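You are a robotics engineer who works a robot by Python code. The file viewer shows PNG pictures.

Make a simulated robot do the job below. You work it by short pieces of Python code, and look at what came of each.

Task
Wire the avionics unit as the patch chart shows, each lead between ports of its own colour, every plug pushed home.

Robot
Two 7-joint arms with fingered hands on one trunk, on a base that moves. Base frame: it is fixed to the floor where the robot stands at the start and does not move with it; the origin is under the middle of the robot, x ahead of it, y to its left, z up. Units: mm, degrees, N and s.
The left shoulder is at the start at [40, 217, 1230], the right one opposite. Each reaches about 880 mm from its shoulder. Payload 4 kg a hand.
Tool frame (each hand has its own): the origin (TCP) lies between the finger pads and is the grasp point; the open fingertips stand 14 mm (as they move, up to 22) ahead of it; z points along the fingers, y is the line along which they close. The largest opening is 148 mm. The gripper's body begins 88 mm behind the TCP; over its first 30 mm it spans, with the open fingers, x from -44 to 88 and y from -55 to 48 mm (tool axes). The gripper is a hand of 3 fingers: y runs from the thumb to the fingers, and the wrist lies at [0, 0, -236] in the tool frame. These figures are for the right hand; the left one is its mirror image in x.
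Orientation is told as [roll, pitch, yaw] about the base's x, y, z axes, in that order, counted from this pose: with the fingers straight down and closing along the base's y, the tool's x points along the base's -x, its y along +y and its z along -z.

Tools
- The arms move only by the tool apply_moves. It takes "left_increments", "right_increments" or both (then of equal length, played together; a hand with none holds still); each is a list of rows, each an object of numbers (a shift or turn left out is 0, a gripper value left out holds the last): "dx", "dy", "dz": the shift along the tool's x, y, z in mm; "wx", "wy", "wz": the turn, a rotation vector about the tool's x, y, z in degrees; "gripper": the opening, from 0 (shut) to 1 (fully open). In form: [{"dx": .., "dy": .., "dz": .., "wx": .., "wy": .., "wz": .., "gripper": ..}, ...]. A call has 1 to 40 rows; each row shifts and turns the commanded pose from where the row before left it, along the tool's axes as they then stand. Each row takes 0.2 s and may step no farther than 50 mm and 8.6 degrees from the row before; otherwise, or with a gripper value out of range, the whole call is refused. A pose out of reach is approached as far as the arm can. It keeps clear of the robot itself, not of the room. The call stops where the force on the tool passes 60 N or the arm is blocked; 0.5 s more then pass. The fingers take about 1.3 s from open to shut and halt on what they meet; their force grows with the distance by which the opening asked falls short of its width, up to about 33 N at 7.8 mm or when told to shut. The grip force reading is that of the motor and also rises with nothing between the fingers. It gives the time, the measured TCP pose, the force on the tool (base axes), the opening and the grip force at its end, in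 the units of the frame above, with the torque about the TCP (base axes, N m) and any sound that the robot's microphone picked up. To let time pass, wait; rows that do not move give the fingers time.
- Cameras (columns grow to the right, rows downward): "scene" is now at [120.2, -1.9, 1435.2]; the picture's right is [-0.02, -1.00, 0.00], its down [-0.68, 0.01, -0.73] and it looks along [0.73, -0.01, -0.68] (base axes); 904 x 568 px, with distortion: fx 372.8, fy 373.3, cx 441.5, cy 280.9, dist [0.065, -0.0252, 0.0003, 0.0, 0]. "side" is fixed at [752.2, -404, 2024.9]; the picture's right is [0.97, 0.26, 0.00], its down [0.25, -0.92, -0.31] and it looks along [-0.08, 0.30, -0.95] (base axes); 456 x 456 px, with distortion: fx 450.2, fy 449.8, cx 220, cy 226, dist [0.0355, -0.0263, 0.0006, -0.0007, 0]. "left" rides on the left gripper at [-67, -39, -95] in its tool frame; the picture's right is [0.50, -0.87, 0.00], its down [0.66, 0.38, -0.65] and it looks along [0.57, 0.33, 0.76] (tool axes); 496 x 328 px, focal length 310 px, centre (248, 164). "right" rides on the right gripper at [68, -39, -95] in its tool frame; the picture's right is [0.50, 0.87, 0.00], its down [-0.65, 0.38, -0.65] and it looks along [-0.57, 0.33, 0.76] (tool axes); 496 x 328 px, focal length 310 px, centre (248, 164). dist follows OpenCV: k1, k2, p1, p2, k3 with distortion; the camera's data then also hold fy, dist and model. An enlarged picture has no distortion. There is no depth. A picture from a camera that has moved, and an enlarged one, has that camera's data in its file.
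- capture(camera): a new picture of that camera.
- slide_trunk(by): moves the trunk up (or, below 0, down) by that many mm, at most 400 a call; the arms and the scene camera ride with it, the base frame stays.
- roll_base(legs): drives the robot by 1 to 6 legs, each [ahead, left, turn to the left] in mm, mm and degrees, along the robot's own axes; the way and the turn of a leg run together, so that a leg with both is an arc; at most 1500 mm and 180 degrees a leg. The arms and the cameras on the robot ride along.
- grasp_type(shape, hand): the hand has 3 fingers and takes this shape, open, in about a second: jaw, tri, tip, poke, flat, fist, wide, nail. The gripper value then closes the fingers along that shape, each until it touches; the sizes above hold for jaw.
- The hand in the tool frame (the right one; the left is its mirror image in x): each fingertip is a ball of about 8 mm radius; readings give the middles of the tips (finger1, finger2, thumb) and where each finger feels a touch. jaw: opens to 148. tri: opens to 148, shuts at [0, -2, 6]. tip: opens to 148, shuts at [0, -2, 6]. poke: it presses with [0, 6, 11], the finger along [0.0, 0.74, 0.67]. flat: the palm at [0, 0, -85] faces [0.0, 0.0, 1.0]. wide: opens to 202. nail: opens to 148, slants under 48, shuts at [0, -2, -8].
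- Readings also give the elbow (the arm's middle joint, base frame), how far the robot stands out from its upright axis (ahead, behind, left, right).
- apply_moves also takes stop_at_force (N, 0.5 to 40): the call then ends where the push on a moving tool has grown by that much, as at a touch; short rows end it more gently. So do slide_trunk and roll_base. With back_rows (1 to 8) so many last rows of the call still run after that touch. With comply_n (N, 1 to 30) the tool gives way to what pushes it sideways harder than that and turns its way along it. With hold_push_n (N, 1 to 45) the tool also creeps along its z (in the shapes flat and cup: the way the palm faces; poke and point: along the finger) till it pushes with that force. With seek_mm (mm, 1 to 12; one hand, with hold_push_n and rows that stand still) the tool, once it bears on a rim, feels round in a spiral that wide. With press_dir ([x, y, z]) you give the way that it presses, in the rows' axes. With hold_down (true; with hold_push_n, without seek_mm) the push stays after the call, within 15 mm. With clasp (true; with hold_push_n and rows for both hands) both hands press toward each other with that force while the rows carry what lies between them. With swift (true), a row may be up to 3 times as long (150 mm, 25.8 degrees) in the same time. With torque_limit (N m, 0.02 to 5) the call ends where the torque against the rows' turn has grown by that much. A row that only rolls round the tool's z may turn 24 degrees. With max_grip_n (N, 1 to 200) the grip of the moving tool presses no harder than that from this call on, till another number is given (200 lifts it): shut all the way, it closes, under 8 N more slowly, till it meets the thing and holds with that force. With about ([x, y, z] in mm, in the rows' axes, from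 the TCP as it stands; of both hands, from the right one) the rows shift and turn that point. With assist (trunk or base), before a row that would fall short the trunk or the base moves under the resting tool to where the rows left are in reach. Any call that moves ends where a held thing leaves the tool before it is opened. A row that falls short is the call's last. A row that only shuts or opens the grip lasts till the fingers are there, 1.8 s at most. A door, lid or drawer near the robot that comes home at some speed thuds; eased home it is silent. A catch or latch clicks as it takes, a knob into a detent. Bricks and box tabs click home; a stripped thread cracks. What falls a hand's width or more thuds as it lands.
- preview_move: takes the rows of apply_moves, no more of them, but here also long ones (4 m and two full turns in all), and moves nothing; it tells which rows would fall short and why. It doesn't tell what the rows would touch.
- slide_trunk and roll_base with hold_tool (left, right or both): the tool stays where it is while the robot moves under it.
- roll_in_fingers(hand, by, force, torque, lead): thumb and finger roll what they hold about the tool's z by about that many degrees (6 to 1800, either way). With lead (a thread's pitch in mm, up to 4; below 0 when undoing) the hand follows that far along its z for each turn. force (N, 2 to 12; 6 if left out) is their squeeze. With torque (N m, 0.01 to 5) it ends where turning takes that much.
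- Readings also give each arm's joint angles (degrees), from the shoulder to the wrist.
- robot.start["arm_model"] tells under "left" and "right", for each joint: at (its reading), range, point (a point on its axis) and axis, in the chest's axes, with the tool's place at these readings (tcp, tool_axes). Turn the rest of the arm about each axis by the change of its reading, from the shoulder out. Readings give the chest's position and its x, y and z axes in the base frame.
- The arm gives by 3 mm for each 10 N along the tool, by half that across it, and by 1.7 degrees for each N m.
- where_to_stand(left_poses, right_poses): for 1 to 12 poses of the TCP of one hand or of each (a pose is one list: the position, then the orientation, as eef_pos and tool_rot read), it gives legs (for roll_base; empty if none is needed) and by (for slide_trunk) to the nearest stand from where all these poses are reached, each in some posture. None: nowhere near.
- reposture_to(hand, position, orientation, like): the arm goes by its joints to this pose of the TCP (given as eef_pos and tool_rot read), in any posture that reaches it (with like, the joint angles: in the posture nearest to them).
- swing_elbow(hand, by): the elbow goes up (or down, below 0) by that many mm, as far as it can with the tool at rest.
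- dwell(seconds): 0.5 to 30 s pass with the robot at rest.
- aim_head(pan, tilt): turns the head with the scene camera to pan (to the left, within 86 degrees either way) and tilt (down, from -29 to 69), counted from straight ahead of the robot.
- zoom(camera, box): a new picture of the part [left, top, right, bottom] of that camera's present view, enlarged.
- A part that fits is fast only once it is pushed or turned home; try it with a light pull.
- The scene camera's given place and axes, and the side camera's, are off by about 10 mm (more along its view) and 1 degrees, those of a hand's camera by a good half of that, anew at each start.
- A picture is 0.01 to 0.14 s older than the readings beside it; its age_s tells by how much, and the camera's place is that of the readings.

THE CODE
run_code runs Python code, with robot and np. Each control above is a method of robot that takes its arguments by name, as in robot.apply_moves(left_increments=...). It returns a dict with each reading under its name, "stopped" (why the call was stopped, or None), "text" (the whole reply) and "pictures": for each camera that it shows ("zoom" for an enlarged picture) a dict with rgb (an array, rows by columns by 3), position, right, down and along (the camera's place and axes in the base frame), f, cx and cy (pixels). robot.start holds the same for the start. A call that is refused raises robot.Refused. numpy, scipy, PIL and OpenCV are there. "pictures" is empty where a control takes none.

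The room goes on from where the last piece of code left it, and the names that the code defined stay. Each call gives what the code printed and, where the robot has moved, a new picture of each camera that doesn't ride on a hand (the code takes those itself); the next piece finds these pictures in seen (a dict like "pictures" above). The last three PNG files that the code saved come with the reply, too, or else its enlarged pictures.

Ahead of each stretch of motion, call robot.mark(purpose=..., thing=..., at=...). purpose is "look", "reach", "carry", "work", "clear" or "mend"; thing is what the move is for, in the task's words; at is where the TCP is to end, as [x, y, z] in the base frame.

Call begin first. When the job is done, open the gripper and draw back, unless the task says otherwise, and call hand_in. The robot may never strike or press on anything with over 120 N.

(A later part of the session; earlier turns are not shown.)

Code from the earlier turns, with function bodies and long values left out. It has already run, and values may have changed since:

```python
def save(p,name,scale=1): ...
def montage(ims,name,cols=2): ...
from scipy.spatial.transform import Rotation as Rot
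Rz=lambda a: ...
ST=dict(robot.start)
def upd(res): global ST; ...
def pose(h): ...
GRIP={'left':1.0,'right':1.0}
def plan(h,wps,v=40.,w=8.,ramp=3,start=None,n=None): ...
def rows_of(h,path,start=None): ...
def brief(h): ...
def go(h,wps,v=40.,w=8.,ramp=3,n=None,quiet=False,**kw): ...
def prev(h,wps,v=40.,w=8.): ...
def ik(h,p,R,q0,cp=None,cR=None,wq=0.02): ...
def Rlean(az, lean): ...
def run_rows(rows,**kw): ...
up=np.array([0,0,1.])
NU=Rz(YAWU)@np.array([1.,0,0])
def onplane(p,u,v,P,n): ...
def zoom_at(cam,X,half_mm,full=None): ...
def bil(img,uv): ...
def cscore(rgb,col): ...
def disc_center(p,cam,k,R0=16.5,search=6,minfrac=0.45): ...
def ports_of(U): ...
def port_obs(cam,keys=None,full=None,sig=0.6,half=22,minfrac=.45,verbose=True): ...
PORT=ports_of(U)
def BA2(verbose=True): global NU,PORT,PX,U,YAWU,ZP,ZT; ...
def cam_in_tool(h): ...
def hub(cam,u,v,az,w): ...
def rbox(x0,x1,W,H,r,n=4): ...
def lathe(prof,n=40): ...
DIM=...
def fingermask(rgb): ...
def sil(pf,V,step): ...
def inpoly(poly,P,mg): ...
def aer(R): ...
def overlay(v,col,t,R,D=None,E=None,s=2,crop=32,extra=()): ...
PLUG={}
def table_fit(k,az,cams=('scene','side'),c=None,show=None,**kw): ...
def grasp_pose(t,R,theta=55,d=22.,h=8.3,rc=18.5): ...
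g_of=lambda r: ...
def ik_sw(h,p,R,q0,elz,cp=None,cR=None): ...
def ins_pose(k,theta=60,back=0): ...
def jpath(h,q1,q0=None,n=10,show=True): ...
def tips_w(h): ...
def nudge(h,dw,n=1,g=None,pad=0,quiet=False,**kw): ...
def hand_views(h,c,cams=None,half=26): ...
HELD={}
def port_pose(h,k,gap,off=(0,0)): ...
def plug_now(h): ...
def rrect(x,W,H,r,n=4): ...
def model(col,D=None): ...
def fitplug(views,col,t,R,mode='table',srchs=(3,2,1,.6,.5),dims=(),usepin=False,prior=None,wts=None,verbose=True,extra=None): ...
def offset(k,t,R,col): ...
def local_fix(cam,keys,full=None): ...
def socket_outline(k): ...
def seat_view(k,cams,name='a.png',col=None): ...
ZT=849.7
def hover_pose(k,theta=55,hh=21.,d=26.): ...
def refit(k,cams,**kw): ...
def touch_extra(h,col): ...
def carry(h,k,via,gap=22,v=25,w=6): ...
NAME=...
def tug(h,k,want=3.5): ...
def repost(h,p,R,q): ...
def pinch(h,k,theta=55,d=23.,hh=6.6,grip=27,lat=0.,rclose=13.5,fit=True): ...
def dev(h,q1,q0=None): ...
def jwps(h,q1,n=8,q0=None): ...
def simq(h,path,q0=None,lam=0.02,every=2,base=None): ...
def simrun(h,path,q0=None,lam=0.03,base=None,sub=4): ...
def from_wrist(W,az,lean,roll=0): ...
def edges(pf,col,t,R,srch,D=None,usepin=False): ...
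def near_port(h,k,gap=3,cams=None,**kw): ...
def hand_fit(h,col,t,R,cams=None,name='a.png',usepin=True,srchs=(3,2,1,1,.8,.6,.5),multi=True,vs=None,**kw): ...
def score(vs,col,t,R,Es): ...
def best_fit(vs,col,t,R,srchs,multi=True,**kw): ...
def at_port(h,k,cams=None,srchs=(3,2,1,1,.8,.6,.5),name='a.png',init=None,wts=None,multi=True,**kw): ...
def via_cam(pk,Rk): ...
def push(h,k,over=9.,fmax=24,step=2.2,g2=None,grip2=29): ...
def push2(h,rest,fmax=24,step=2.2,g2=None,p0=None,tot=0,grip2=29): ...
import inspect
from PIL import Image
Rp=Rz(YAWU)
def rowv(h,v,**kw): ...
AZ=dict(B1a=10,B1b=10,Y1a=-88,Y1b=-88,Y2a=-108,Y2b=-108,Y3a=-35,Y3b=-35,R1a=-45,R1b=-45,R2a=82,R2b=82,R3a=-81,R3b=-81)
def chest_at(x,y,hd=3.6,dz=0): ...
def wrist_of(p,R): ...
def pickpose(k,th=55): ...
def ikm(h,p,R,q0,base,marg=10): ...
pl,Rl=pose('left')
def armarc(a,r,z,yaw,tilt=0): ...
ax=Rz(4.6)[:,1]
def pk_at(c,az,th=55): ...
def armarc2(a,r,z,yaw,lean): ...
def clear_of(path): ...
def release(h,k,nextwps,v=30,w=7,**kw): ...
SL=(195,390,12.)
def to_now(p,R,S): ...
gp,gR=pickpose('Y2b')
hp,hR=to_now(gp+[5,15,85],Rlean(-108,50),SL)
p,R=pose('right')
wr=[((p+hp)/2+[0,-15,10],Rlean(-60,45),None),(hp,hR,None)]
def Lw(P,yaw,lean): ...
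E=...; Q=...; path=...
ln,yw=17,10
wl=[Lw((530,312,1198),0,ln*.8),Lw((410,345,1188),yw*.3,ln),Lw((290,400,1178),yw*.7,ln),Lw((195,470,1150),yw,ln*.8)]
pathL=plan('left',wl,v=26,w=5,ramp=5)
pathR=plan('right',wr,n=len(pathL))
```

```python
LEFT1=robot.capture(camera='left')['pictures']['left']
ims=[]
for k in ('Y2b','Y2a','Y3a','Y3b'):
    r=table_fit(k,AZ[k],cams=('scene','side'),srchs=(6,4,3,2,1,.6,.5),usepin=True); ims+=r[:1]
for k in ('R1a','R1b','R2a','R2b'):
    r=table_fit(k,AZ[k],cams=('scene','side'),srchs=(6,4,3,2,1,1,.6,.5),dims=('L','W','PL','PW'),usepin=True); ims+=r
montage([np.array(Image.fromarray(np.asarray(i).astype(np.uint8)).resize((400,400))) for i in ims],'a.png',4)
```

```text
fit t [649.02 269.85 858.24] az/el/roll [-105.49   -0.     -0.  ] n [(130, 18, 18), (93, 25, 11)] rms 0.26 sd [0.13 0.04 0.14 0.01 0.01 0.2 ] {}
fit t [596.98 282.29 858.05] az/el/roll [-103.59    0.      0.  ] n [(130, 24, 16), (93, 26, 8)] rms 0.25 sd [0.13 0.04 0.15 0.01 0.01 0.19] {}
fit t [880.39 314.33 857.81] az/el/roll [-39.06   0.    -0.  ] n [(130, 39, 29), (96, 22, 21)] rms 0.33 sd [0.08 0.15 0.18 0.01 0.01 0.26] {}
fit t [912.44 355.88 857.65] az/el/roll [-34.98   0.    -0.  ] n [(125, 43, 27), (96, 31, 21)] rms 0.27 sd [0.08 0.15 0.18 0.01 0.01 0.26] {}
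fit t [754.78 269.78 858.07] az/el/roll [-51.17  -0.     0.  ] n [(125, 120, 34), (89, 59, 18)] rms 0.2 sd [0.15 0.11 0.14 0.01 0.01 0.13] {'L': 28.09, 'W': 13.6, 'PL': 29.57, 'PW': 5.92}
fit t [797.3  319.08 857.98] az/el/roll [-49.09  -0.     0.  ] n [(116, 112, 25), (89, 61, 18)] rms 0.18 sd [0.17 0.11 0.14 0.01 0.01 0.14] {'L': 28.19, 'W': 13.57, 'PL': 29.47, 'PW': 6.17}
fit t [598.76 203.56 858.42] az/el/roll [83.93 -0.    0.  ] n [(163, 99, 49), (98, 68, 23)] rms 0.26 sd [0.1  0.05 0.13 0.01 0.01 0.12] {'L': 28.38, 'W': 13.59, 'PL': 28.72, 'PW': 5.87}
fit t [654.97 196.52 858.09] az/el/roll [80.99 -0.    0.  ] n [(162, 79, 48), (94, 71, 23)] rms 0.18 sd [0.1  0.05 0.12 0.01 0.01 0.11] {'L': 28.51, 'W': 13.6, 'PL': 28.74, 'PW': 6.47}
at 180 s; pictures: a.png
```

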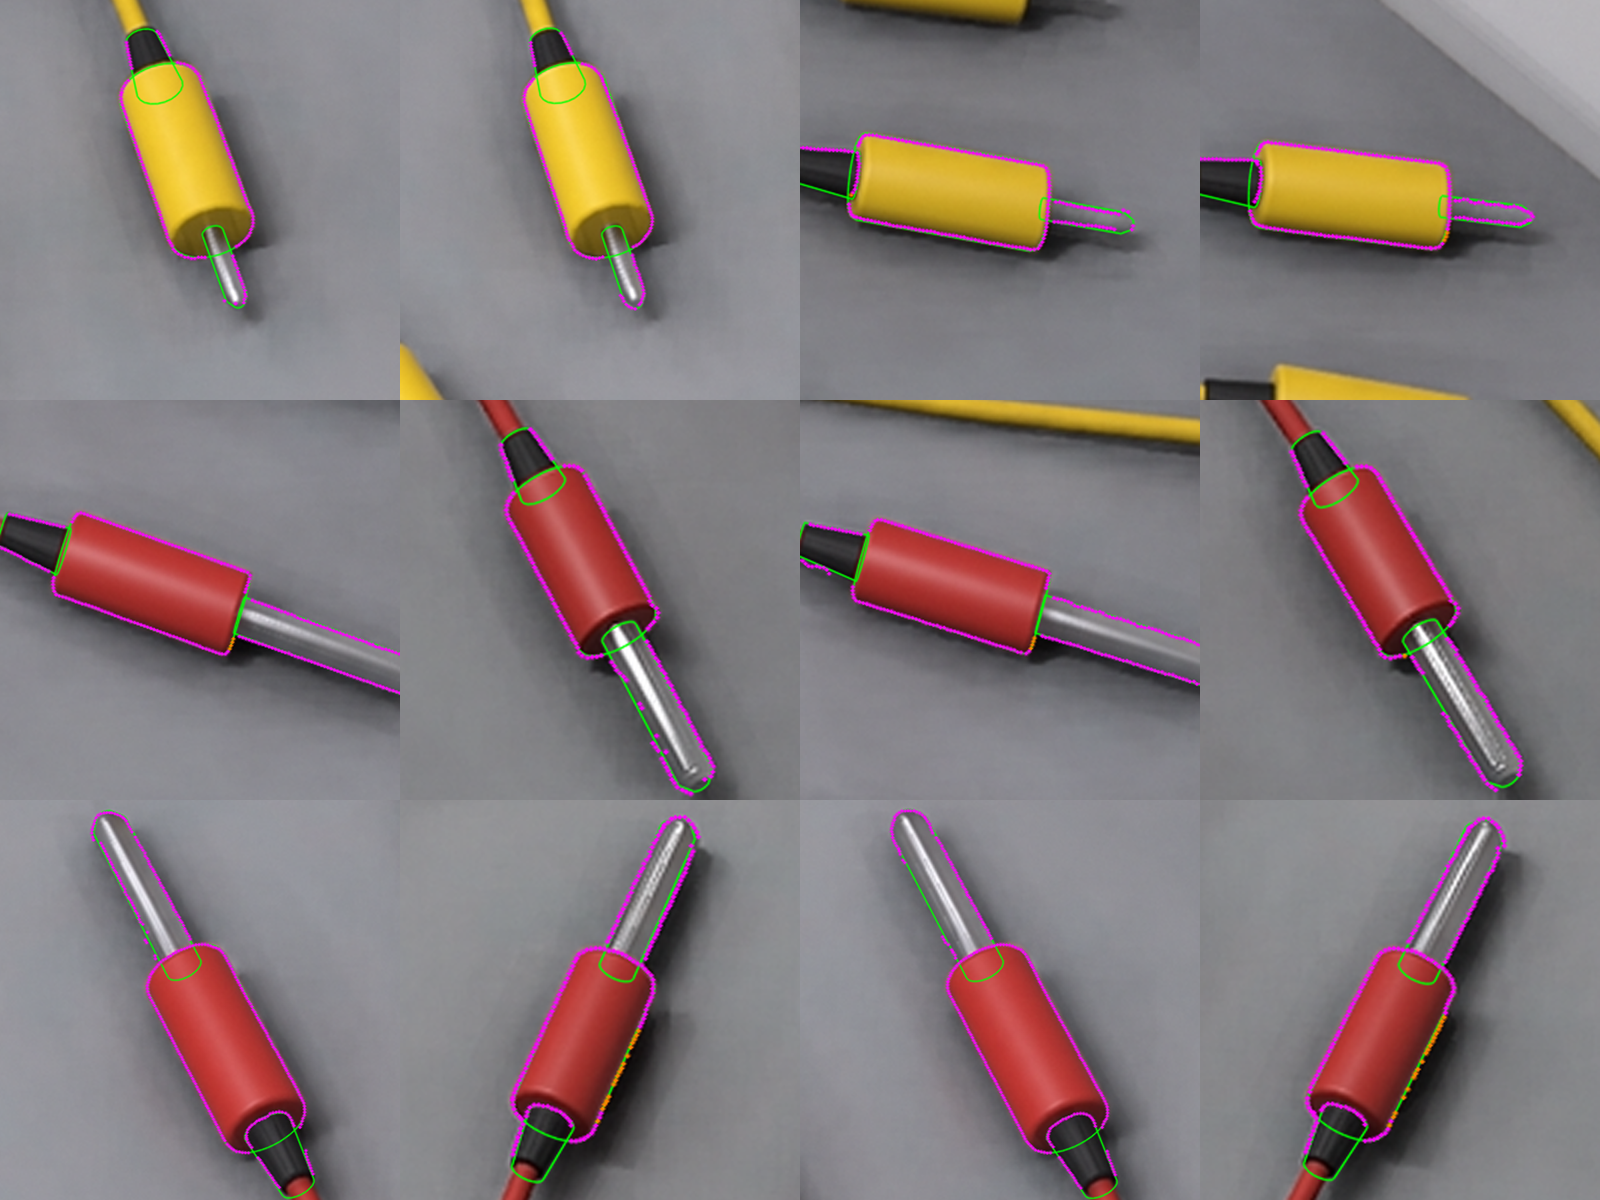

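```python
DIM['r'].update(L=28.2,PL=29.2,PW=6.25,W=13.8)
def drive_to(x,y,hd=None,**kw):
    b=ST['robot x, y, heading']; hd=b[2] if hd is None else hd; d=Rz(-b[2])@np.array([x-b[0],y-b[1],0]); ph=np.radians(hd-b[2])
    if abs(ph)>1e-3: d[:2]=np.linalg.solve(np.array([[np.sin(ph),np.cos(ph)-1],[1-np.cos(ph),np.sin(ph)]])/ph,d[:2])
    res=upd(robot.roll_base(legs=[[float(d[0]),float(d[1]),float(hd-b[2])]],**kw))
    extra=[l for l in res['text'].split('\n') if 'allow a turn' not in l and not any(l.startswith(k) for k in ('t:','left_','right_','trunk travel','robot x','stands out','chest ','head pan'))]
    print('base',ST['robot x, y, heading'],res['stopped'],extra); return res
gp,gR=grasp_pose(*PLUG['Y2b'],55,23,6.6,24)
robot.mark(purpose='reach',thing='yellow lead, first plug',at=gp.round().tolist())
upd(robot.aim_head(pan=-12,tilt=45))
drive_to(201,410); brief('right'); brief('left')
```

```text
base [203.0, 410.5, 3.1] None []
right t 186.7 pos [652.9 257.9 957.1] rpy [-50.3   0.1 -26.6] F [0.8 0.2 0.5] M [ 0.   -0.01  0.01] open 30.9 gf 0.0
   q [  84.    4. -126.   69.  149. -131.   51.] elbow [ 619.  219. 1270.] tips [[20.4, 12.2, 6.3], [-19.7, 11.8, 5.5], [0.4, -24.1, 6.5]] {}
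left t 186.7 pos [ 165.8 1107.8 1151.1] rpy [ -1.6  -0.1 104.1] F [ 0.9  0.2 -3.4] M [-0.04  0.07  0.  ] open 3.5 gf 27.7
   q [  89.  136.  -78.   96. -131.  124.  -72.] elbow [ -20.  893. 1335.] tips [[-4.9, 4.1, 6.0], [4.5, 3.7, 5.0], [-0.1, -8.0, 4.5]] {'left_touch': [None, None, [-0.5, -3.8, 4.5]]}
at 187 s; pictures: scene, side
```

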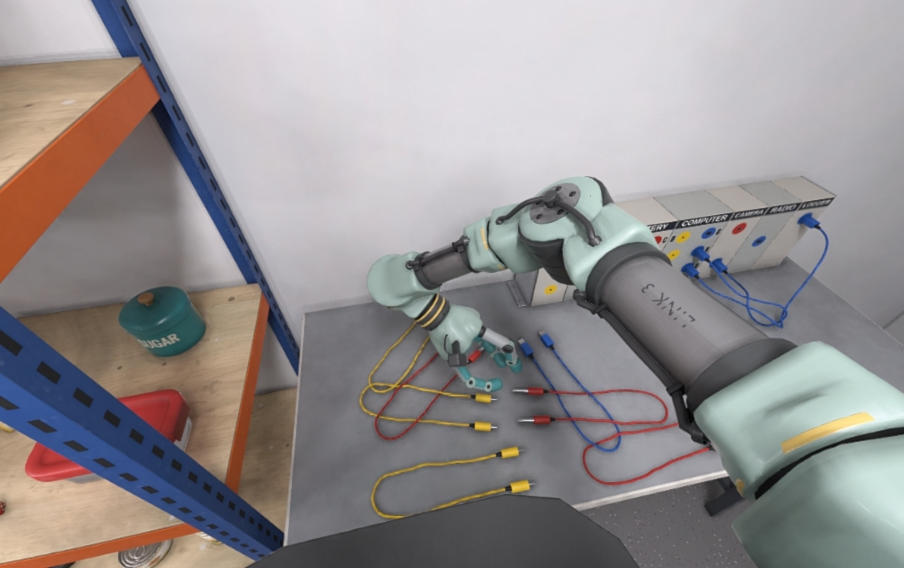

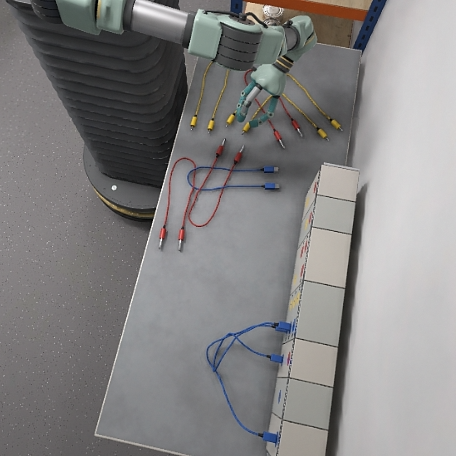

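```python
h='right'; k='Y2b'
hp,hR=grasp_pose(*PLUG[k],theta=55,d=25,h=22,rc=21)
prev(h,[(hp,hR,g_of(21))])
go(h,[(hp,hR,g_of(21))],v=22,w=5)
print(PLUG[k][0]); ims=refit(k,('right','scene'),usepin=True); montage(ims,'a.png',2)
```

```text
5 rows: every row is in reach
right fingertips at the last pose, as now bent (base frame): [[636.0, 299.0, 870.0], [676.0, 288.0, 870.0], [650.0, 274.0, 899.0]]
right t 188.7 pos [654.6 291.1 882.7] rpy [-54.8   0.4 -15.7] F [0.2 1.  0.2] M [0.   0.01 0.  ] open 25.2 gf 0.0
   q [  71.   -8. -128.   51.  139. -134.   42.] elbow [ 584.  287. 1189.] tips [[18.0, 10.5, 6.1], [-18.6, 11.3, 5.9], [0.0, -20.6, 6.2]] {}
[649.017 269.845 858.239]
fit t [650.9  270.4  855.58] az/el/roll [-106.77   -0.     -0.  ] n [(104, 34, 15), (105, 33, 26)] rms 0.54 sd [0.07 0.08 0.12 0.01 0.01 0.13] {}
at 189 s; pictures: scene, side, a.png
```

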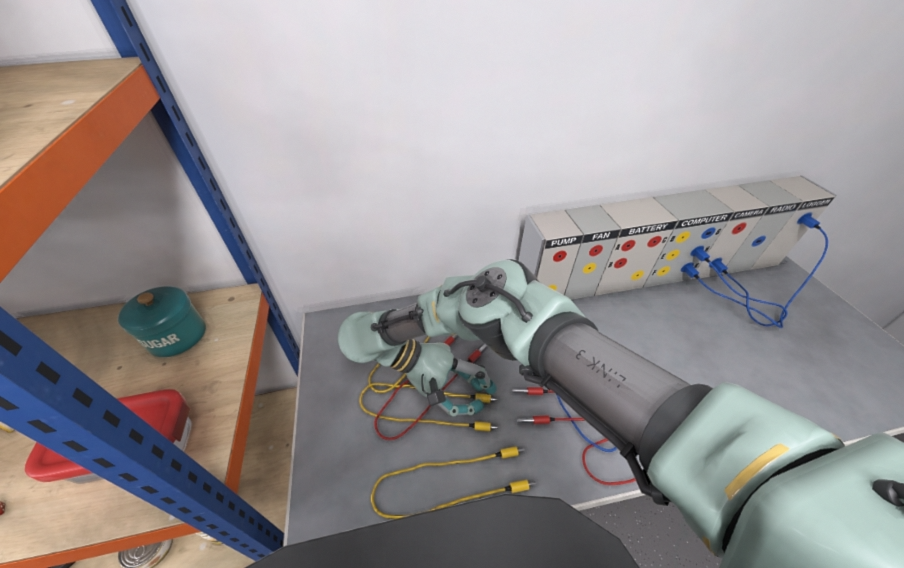

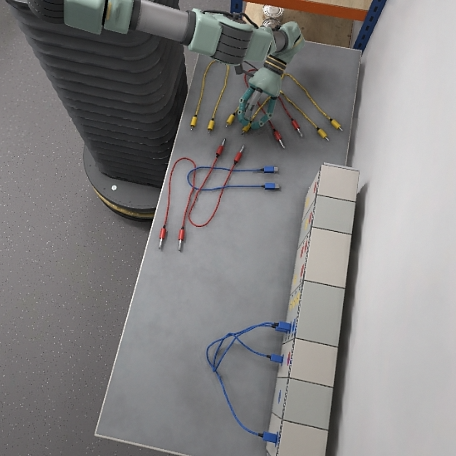

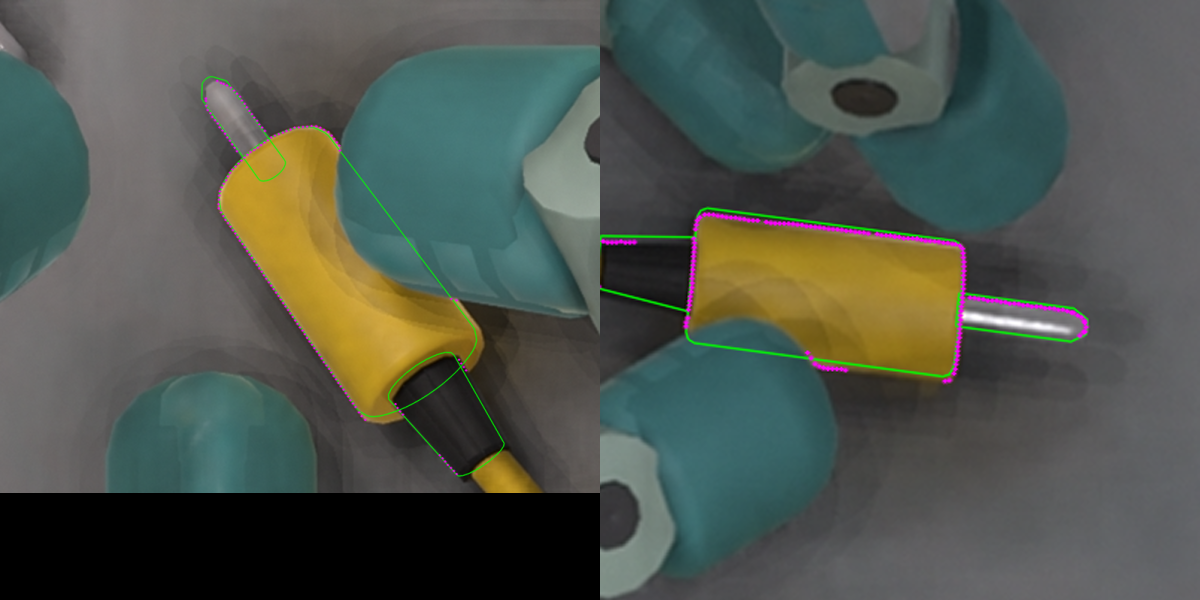

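```python
ims=refit(k,('right',),usepin=True)
def pinch_r(h,k,theta=55,d=23.,hh=6.0,r0=21,grip=16,rclose=12.,fit=True,low=(1.8,1.6)):
    col=k[0].lower(); t,R=PLUG[k]; gp,gR=grasp_pose(t,R,theta=theta,d=d,h=hh,rc=r0)
    p,R_=pose(h)
    res=go(h,[(gp+[0,0,min(9,0.5*(p-gp)[2])],gR,None),(gp,gR,None)],v=8,w=3,ramp=2,quiet=True)
    tp=(tips_w(h)-t)@R; print('before closing: tips',tp.round(1).tolist(),'h',(tips_w(h)[:2,2]-ZT).round(1),'F',ST[h+'_wrist_force'],ST.get(h+'_touch'))
    err=gp-pose(h)[0]; err[2]=np.clip(err[2],-2.,1) if ST[h+'_wrist_force'][2]<3 else 0; print('err',err.round(1))
    if np.linalg.norm(err)<.8: err*=0
    Rt=pose(h)[1]; rw=lambda v,**kw:dict(zip(('dx','dy','dz'),map(float,Rt.T@np.array(v,float))),**kw)
    rows=[rw(err+[0,0,-low[0]],gripper=g_of(17)),rw([0,0,-low[1]],gripper=g_of(rclose)),dict(dx=0.),dict(dx=0.)]
    res=run_rows({h:rows},max_grip_n=grip); brief(h); print('h',(tips_w(h)[:,2]-ZT).round(1))
    p,Rt=pose(h); HELD[h]=(col,Rt.T@(t+[0,0,1.]-p),Rt.T@R)
    if fit: return hand_fit(h,col,*plug_now(h),cams=(h,),usepin=True,srchs=(4,3,2,1,1,.8,.6,.5)) if False else hand_fit(h,col,*plug_now(h),cams=(h,),srchs=(4,3,2,1,1,.8,.6,.5))
out=pinch_r(h,k)
```

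```text
fit t [649.69 272.88 858.46] az/el/roll [-106.45   -0.      0.  ] n [(122, 32, 31)] rms 0.32 sd [0.11 0.12 0.19 0.01 0.01 0.11] {}
before closing: tips [[-24.0, -16.5, -0.6], [-23.8, 19.5, 0.2], [-6.0, 1.3, 23.8]] h [8.2 8.9] F [0.0, 1.1, 4.0] [[21.0, 15.2, 11.6], [-20.7, 15.8, 11.6], None]
err [-1.5 -0.6  0. ]
right t 191.2 pos [655.3 292.5 865.2] rpy [-54.9  -0.3 -16.1] F [1.1 0.6 2. ] M [-0.02  0.    0.  ] open 16.7 gf 16.0
   q [  66.   -8. -123.   44.  134. -137.   42.] elbow [ 575.  292. 1166.] tips [[13.0, 4.2, 3.3], [-12.3, 1.9, 3.3], [0.0, -7.9, 1.2]] {'right_touch': [[6.9, 4.8, 3.6], [-6.7, 4.0, 3.9], [-0.1, -2.8, 5.0]]}
h [10.1 12.1 21.3]
fit t [646.11 271.47 858.24] az/el/roll [-106.1   -1.2   -0. ] n [(65, 34, 18)] scores [84, 83, 49, 84, 83]
tips in plug frame [[-22.5, -10.0, 1.1], [-21.2, 15.3, 3.1], [-17.5, 3.0, 12.4]] theta 56.1
at 191 s; pictures: scene, side, a.png
```

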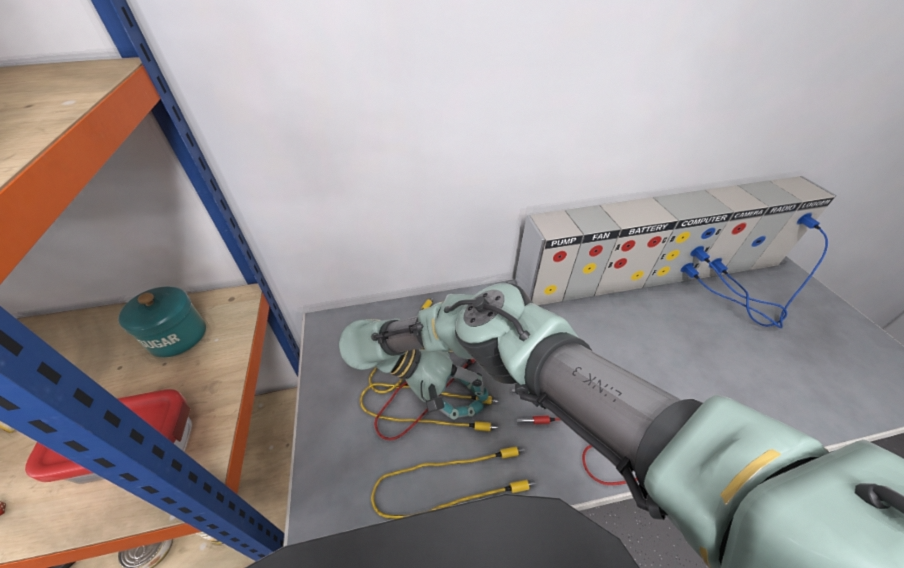

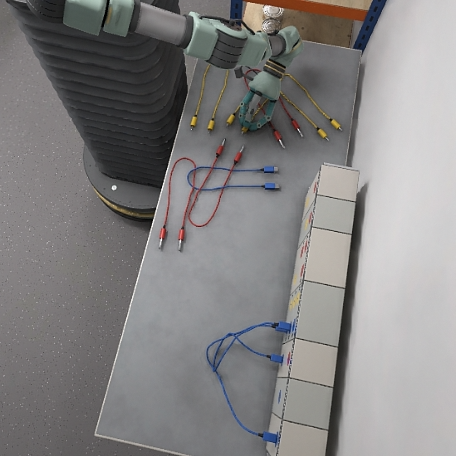

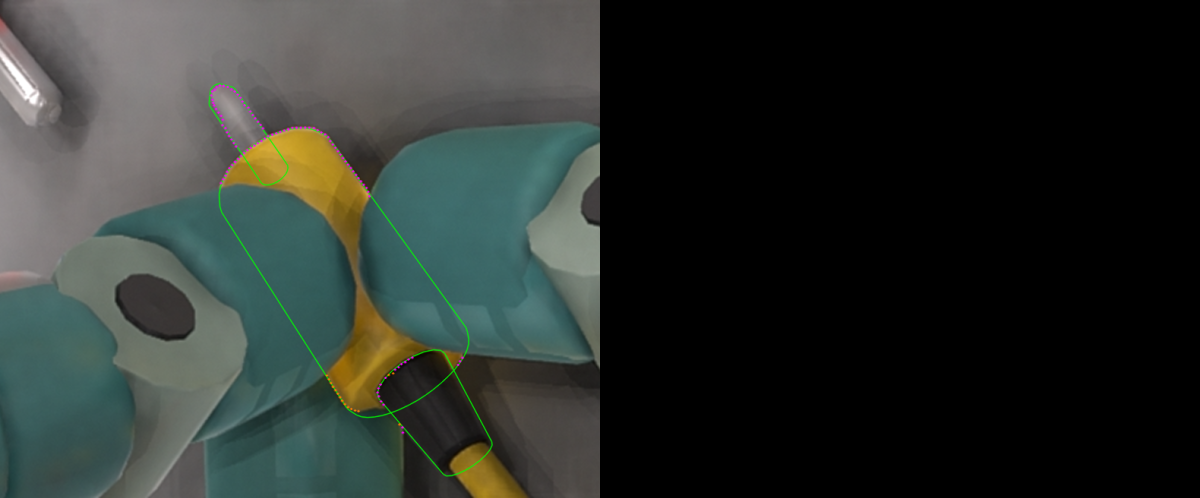

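```python
def round_state(h):
    T=np.array(ST[h+'_fingertips']); C=ST.get(h+'_touch') or [None]*3
    if any(c is None for c in C): print('touch',C); return
    C=np.array(C); n=(C-T); n/=np.linalg.norm(n,axis=1)[:,None]; dn=n[2].copy(); dn[0]=0; dn/=np.linalg.norm(dn)
    v=T@dn; rr=np.linalg.norm(C-T,axis=1)+7
    # axis from the circle through the three tip centres
    P=np.c_[T[:,0],v]; A=2*(P[1:]-P[0]); c=np.linalg.solve(A,(P[1:]**2).sum(1)-(P[0]**2).sum())
    print('t',ST['t'],'theta',round(np.degrees(np.arctan2(dn[1],dn[2])),1),'fingers above axis',(c[1]-v[:2]).round(1),'radius',np.linalg.norm(P[0]-c).round(1),'normals deg',np.degrees(np.arcsin(n[:2]@dn)).round(),'open',ST[h+'_opening'],'gf',ST[h+'_finger_force'])
round_state(h)
robot.mark(purpose='carry',thing='yellow lead plug to '+NAME['PUMPy'],at=port_pose(h,'PUMPy',-13.6)[0].round().tolist())
nudge(h,[0,-3,16],n=3); round_state(h)
out=hand_fit(h,'y',*plug_now(h),cams=(h,'scene'))
```

```text
t 191.2 theta 53.3 fingers above axis [2.1 3.9] radius 13.0 normals deg [ 6. 20.] open 16.7 gf 16.0
right t 192.3 pos [654.4 290.8 880.4] rpy [-54.9  -0.3 -16.2] F [-0.8  0.1 -0.1] M [-0.04 -0.01  0.  ] open 16.6 gf 16.3
   q [  69.   -7. -124.   50.  137. -137.   45.] elbow [ 582.  281. 1182.] tips [[13.0, 4.2, 3.3], [-10.9, 3.2, 3.7], [-0.1, -7.0, 2.2]] {'right_touch': [[7.1, 5.1, 4.9], [-6.1, 3.6, 3.5], [0.2, -2.1, 5.6]]}
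t 192.3 theta 55.2 fingers above axis [2.4 3. ] radius 12.2 normals deg [16.  3.] open 16.6 gf 16.3
fit t [648.31 265.75 869.52] az/el/roll [-109.8    1.1   -0.1] n [(67, 25, 39), (31, 29, 4)] scores [127, 95, 128, 128, 77]
tips in plug frame [[-24.4, -15.7, 5.9], [-25.0, 8.2, 6.7], [-19.5, -2.3, 15.7]] theta 53.6
at 192 s; pictures: scene, side, a.png
```

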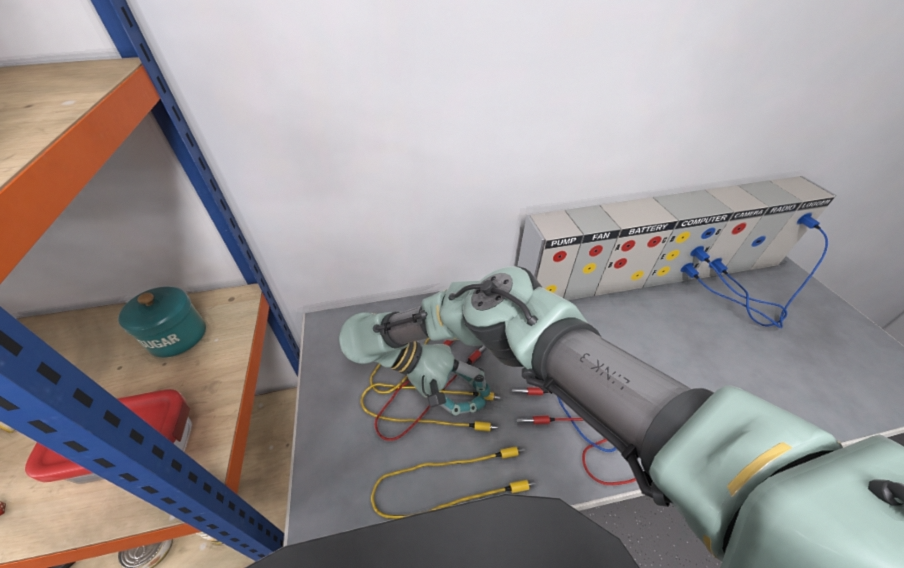

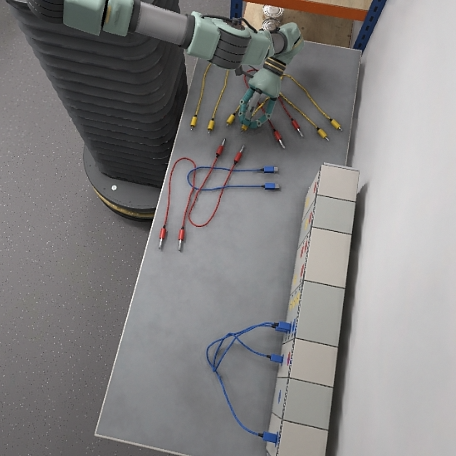

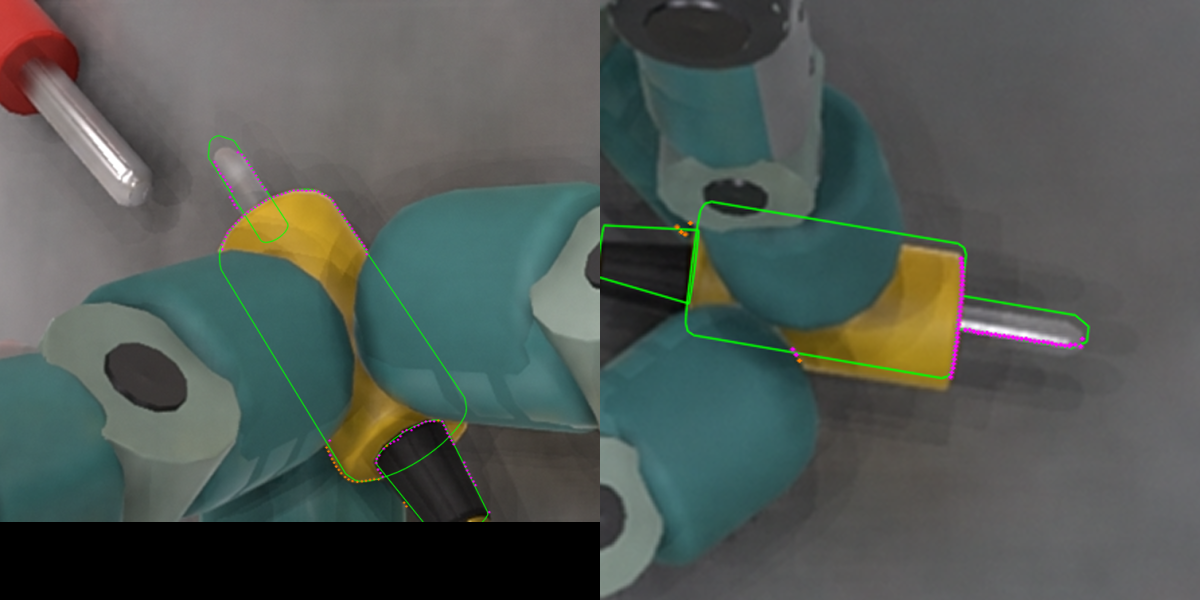

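```python
def tips_extra(h,rad=12.5,w=2.5,sg=.7):
    T=tips_w(h)
    def ex(t,R):
        l=(T-t)@R; return (np.hypot(l[:,1],l[:,2])-rad)/sg*w
    return ex
out=hand_fit(h,'y',*plug_now(h),cams=(h,),extra=tips_extra(h),name=None)
p,R=pose(h)
def via(pk,Rk): return [(p+[12,-18,48],Rlean(-92,52),None),(np.array([725,180,945.]),Rlean(-45,52),None),(pk-28*NU+10*up+[0,6,0],Rz(-5)@Rk,None)]
res=carry(h,'PUMPy',via,gap=12,v=28,w=6.5)
if res is not None:
    round_state(h); out=at_port(h,'PUMPy')
```

```text
fit t [647.48 268.75 872.02] az/el/roll [-106.3   -3.2   -0.1] n [(62, 33, 28)] scores [81, 81, 81, 80, 82]
tips in plug frame [[-22.9, -12.5, 1.7], [-22.1, 11.4, 2.5], [-18.0, 0.5, 11.9]] theta 58.1
right t 197.0 pos [818.1  80.  907.9] rpy [-57.9   0.   93.8] F [-0.6  0.  -1.5] M [ 0.01 -0.01  0.01] open 17.6 gf 16.1
   q [  73.   54. -124.   95.   -8.  -49.  -42.] elbow [ 490.  -74. 1241.] tips [[10.8, 2.2, 3.1], [-10.8, 2.2, 2.9], [0.2, -4.9, -0.1]] {'right_touch': [[6.1, 3.9, 7.5], [-7.0, 3.5, 7.2], [-0.4, -1.5, 3.9]]}
t 197.0 theta 40.4 fingers above axis [4.8 5. ] radius 11.9 normals deg [42. 44.] open 17.6 gf 16.1
right [('PUMPy', 0.94)] [-0.89  0.29  0.02 -0.02 -0.03 -0.01]
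side [('PUMPy', 0.31), ('FANy', 0.88), ('PUMPr', 0.51), ('FANr', 0.86), ('B', 0.71), ('A', 0.79)] [ 0.01  0.02 -0.    0.   -0.    0.01]
fit t [841.43  80.34 904.2 ] az/el/roll [ 2.  10.4 -0.2] n [(60, 42, 57), (48, 28, 0)] scores [171, 171, 170, 171, 171]
tips in plug frame [[-21.1, -10.3, 4.0], [-22.0, 11.3, 4.4], [-19.0, 0.3, 11.5]] theta 47.5
PUMPy tip (gap,left,up) [13.04 -0.95  6.2 ] yaw/pitch/roll [-1.7 10.4 -0.2]
at 197 s; pictures: scene, side, a.png
```

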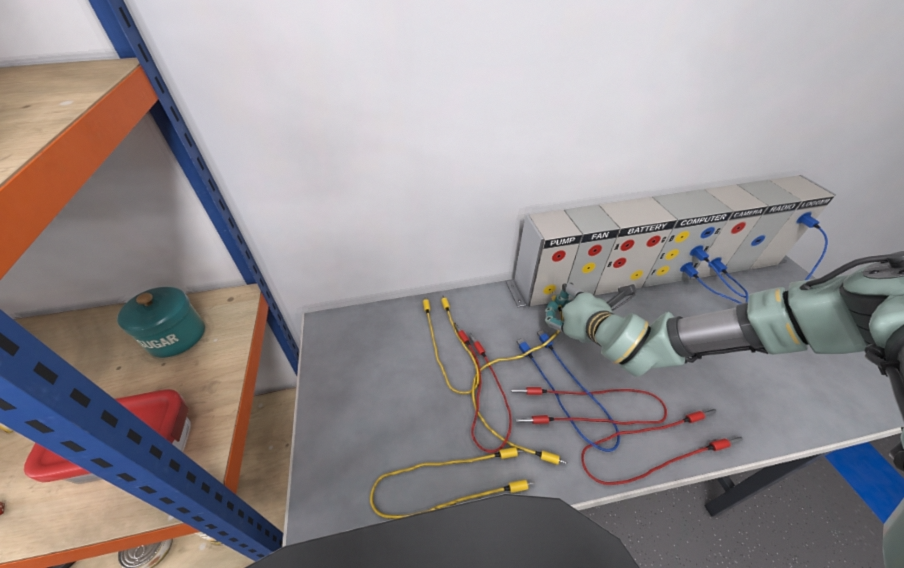

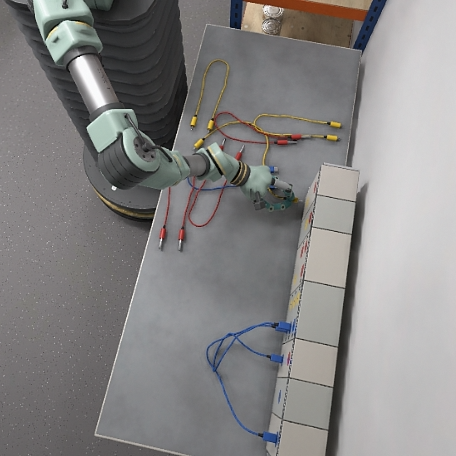

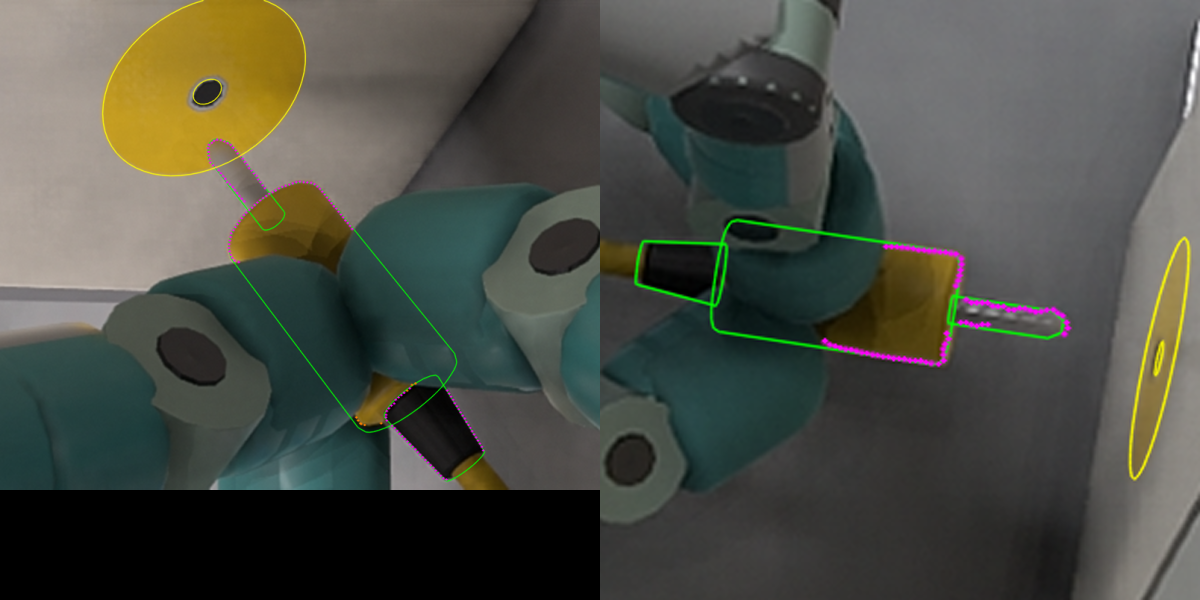

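```python
out=near_port(h,'PUMPy',gap=3,multi=False); round_state(h); brief(h)
```

```text
right [('PUMPy', 0.96)] [-1.26  0.7   0.03 -0.03 -0.03 -0.01]
side [('FANy', 0.69), ('PUMPr', 0.39), ('FANr', 0.86), ('B', 0.78), ('A', 0.79)] [ 0.    0.01  0.   -0.   -0.    0.01]
fit t [851.2   80.65 899.71] az/el/roll [ 2.6 -0.  -0.6] n [(54, 42, 58), (51, 36, 18)] scores [203]
tips in plug frame [[-23.0, -10.8, 5.2], [-22.9, 11.1, 5.2], [-19.9, 0.1, 12.4]] theta 47.4
PUMPy tip (gap,left,up) [ 3.05 -1.12 -0.74] yaw/pitch/roll [-1.1 -0.  -0.6]
t 198.8 theta 32.9 fingers above axis [6.9 6.4] radius 12.8 normals deg [46. 50.] open 16.1 gf 16.0
right t 198.8 pos [828.1  79.9 908.4] rpy [-47.5   0.1  95.2] F [-0.2  0.  -0.5] M [-0.01 -0.02 -0.04] open 16.1 gf 16.0
   q [  80.   53. -126.   93.   12.  -37.  -64.] elbow [ 502.  -66. 1264.] tips [[11.0, 2.7, 2.0], [-10.8, 2.2, 2.9], [0.2, -4.9, -0.1]] {'right_touch': [[5.8, 4.3, 7.7], [-6.4, 4.5, 7.8], [0.1, -1.4, 5.3]]}
at 199 s; pictures: scene, side, a.png
```

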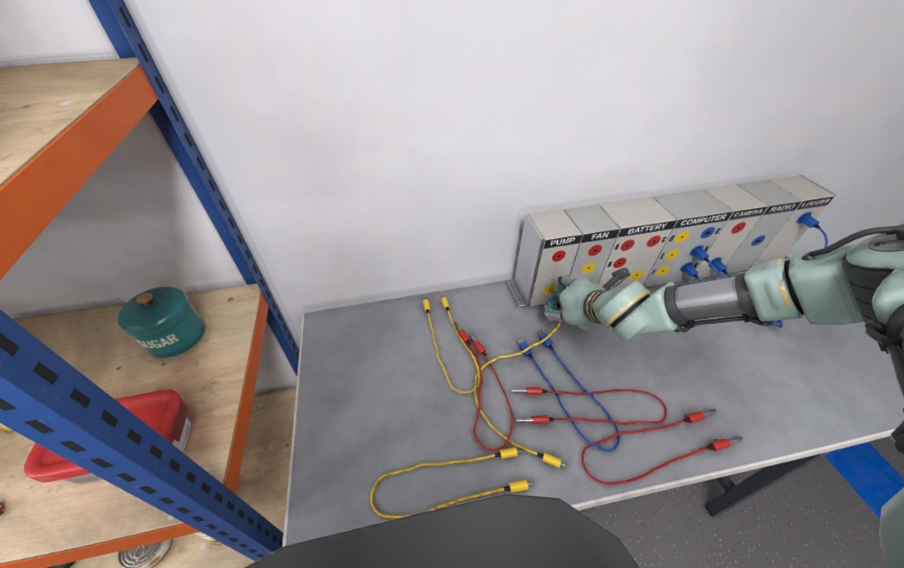

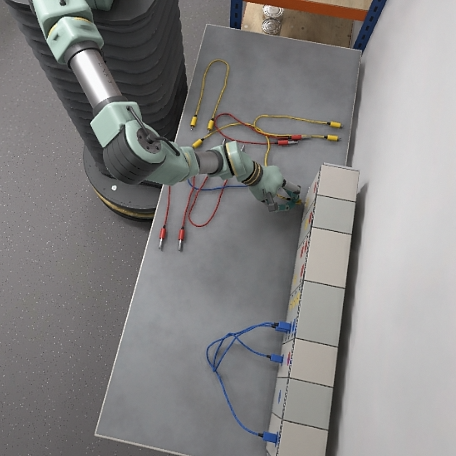

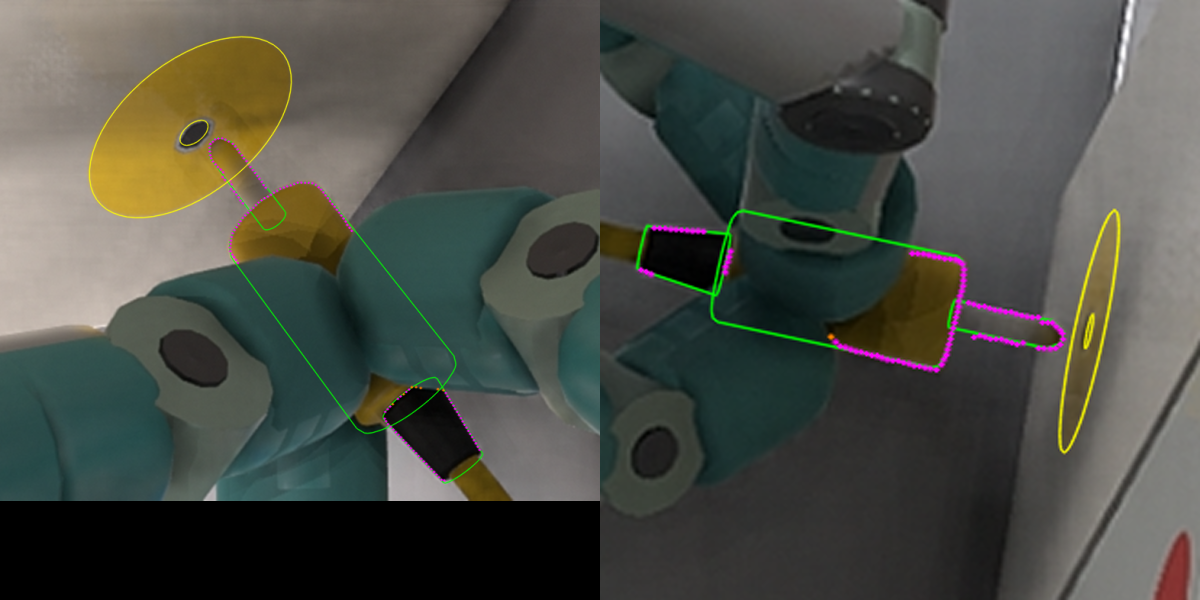

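```python
k='PUMPy'; t,R=plug_now(h); o,a=offset(k,t,R,'y'); p0,Rt=pose(h); gap=-o[0]; PL=13.6
robot.mark(purpose='work',thing='push the plug home in '+NAME[k],at=(p0+(gap+PL)*NU).round().tolist())
rows=[rowv(h,[1.0,-o[1],-o[2]]),rowv(h,[1.5,0,0])]+[rowv(h,[2.5,0,0]) for _ in range(4)]+[dict(dx=0.)]*2
res=run_rows({h:rows},stop_at_force=5); adv=Rp.T@(pose(h)[0]-p0); F=Rp.T@np.array(ST.get(h+'_mean force',ST[h+'_wrist_force']))
print('adv',adv.round(1),'of',gap+PL,'F',F.round(1)); round_state(h)
out=at_port(h,k,multi=False,srchs=(2,1,1,.8,.6,.5))
```

```text
PUMPy tip (gap,left,up) [ 3.05 -1.12 -0.74] yaw/pitch/roll [-1.1 -0.  -0.6]
STOP: stopped in row 7 (right hand): the force on the tool changed by as much as was asked; the commanded pose now lies on the row's line, as far along as the tool got ["stopped in row 7 (right hand): the force on the tool changed by as much as was asked; the commanded pose now lies on the row's line, as far along as the tool got"]
adv [ 8.8  1.8 -0.6] of 16.650454109121267 F [ 0.8 -0.3  0.9]
touch [[5.8, 4.4, 7.4], [-7.7, 2.9, 9.8], None]
right [('PUMPy', 0.88)] [-1.09  0.88  0.05 -0.03 -0.03 -0.01]
side [('FANy', 0.64), ('PUMPr', 0.31), ('FANr', 0.82), ('B', 0.76), ('A', 0.78)] [ 0.    0.01  0.   -0.   -0.    0.01]
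fit t [858.13  82.64 900.24] az/el/roll [-0.7  4.1 -0.5] n [(34, 31, 52), (49, 34, 16)] scores [164]
tips in plug frame [[-20.9, -10.9, 3.3], [-20.4, 10.2, 6.6], [-18.2, -0.5, 11.5]] theta 42.8
PUMPy tip (gap,left,up) [-3.93 -0.36  0.77] yaw/pitch/roll [-4.4  4.1 -0.5]
at 201 s; pictures: scene, side, a.png
```

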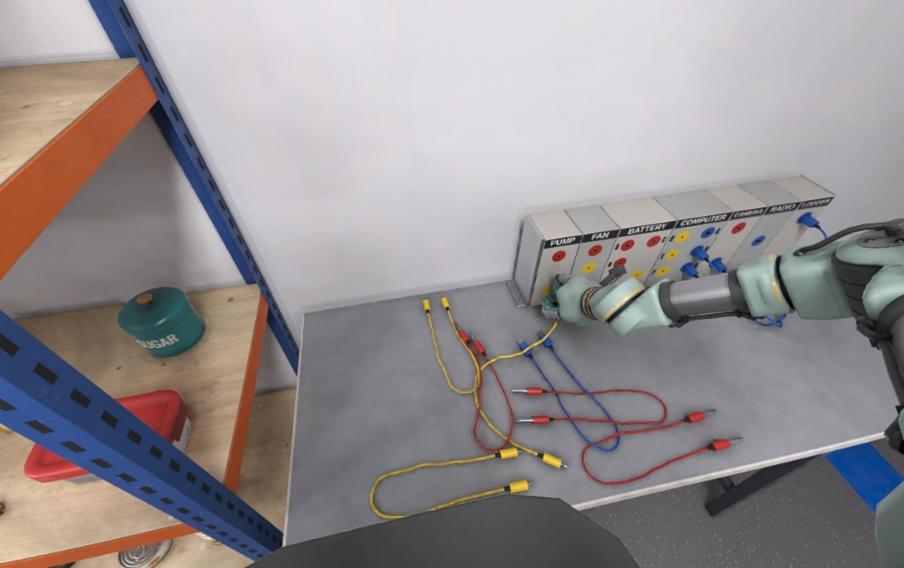

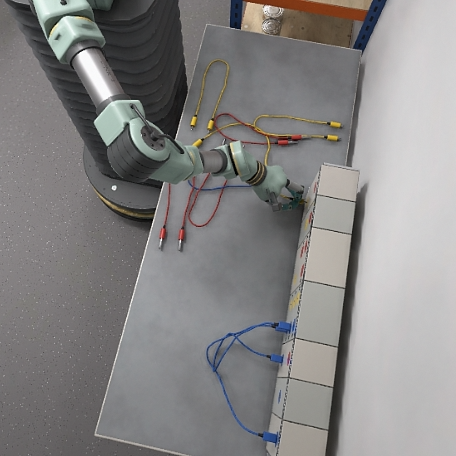

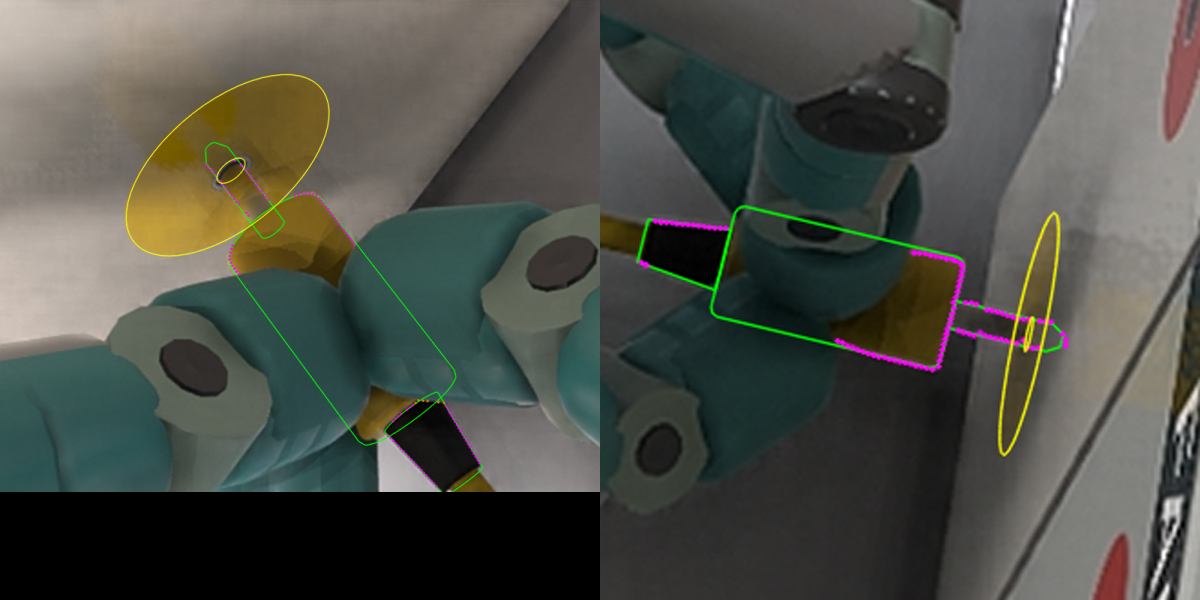

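```python
brief(h); print(GRIP)
ims=[zoom_at(c,PORT[k]-22*NU,30)['rgb'] for c in ('right','side','scene')]
Image.fromarray(np.hstack([np.array(Image.fromarray(i).resize((600,int(600*i.shape[0]/i.shape[1]))).crop((0,0,600,600))) for i in ims])).save('a.png')
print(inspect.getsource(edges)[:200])
```

```text
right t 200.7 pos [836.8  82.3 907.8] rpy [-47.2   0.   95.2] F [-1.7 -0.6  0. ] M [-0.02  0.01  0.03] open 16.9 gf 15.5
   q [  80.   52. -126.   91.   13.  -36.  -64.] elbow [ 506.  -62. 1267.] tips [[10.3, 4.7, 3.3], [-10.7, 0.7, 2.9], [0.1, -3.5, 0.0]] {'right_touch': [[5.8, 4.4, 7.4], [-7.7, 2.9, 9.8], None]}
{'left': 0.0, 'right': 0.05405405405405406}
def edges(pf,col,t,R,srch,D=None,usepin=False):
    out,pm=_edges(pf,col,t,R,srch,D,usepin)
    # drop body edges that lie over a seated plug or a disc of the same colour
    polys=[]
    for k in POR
at 201 s; pictures: a.png
```

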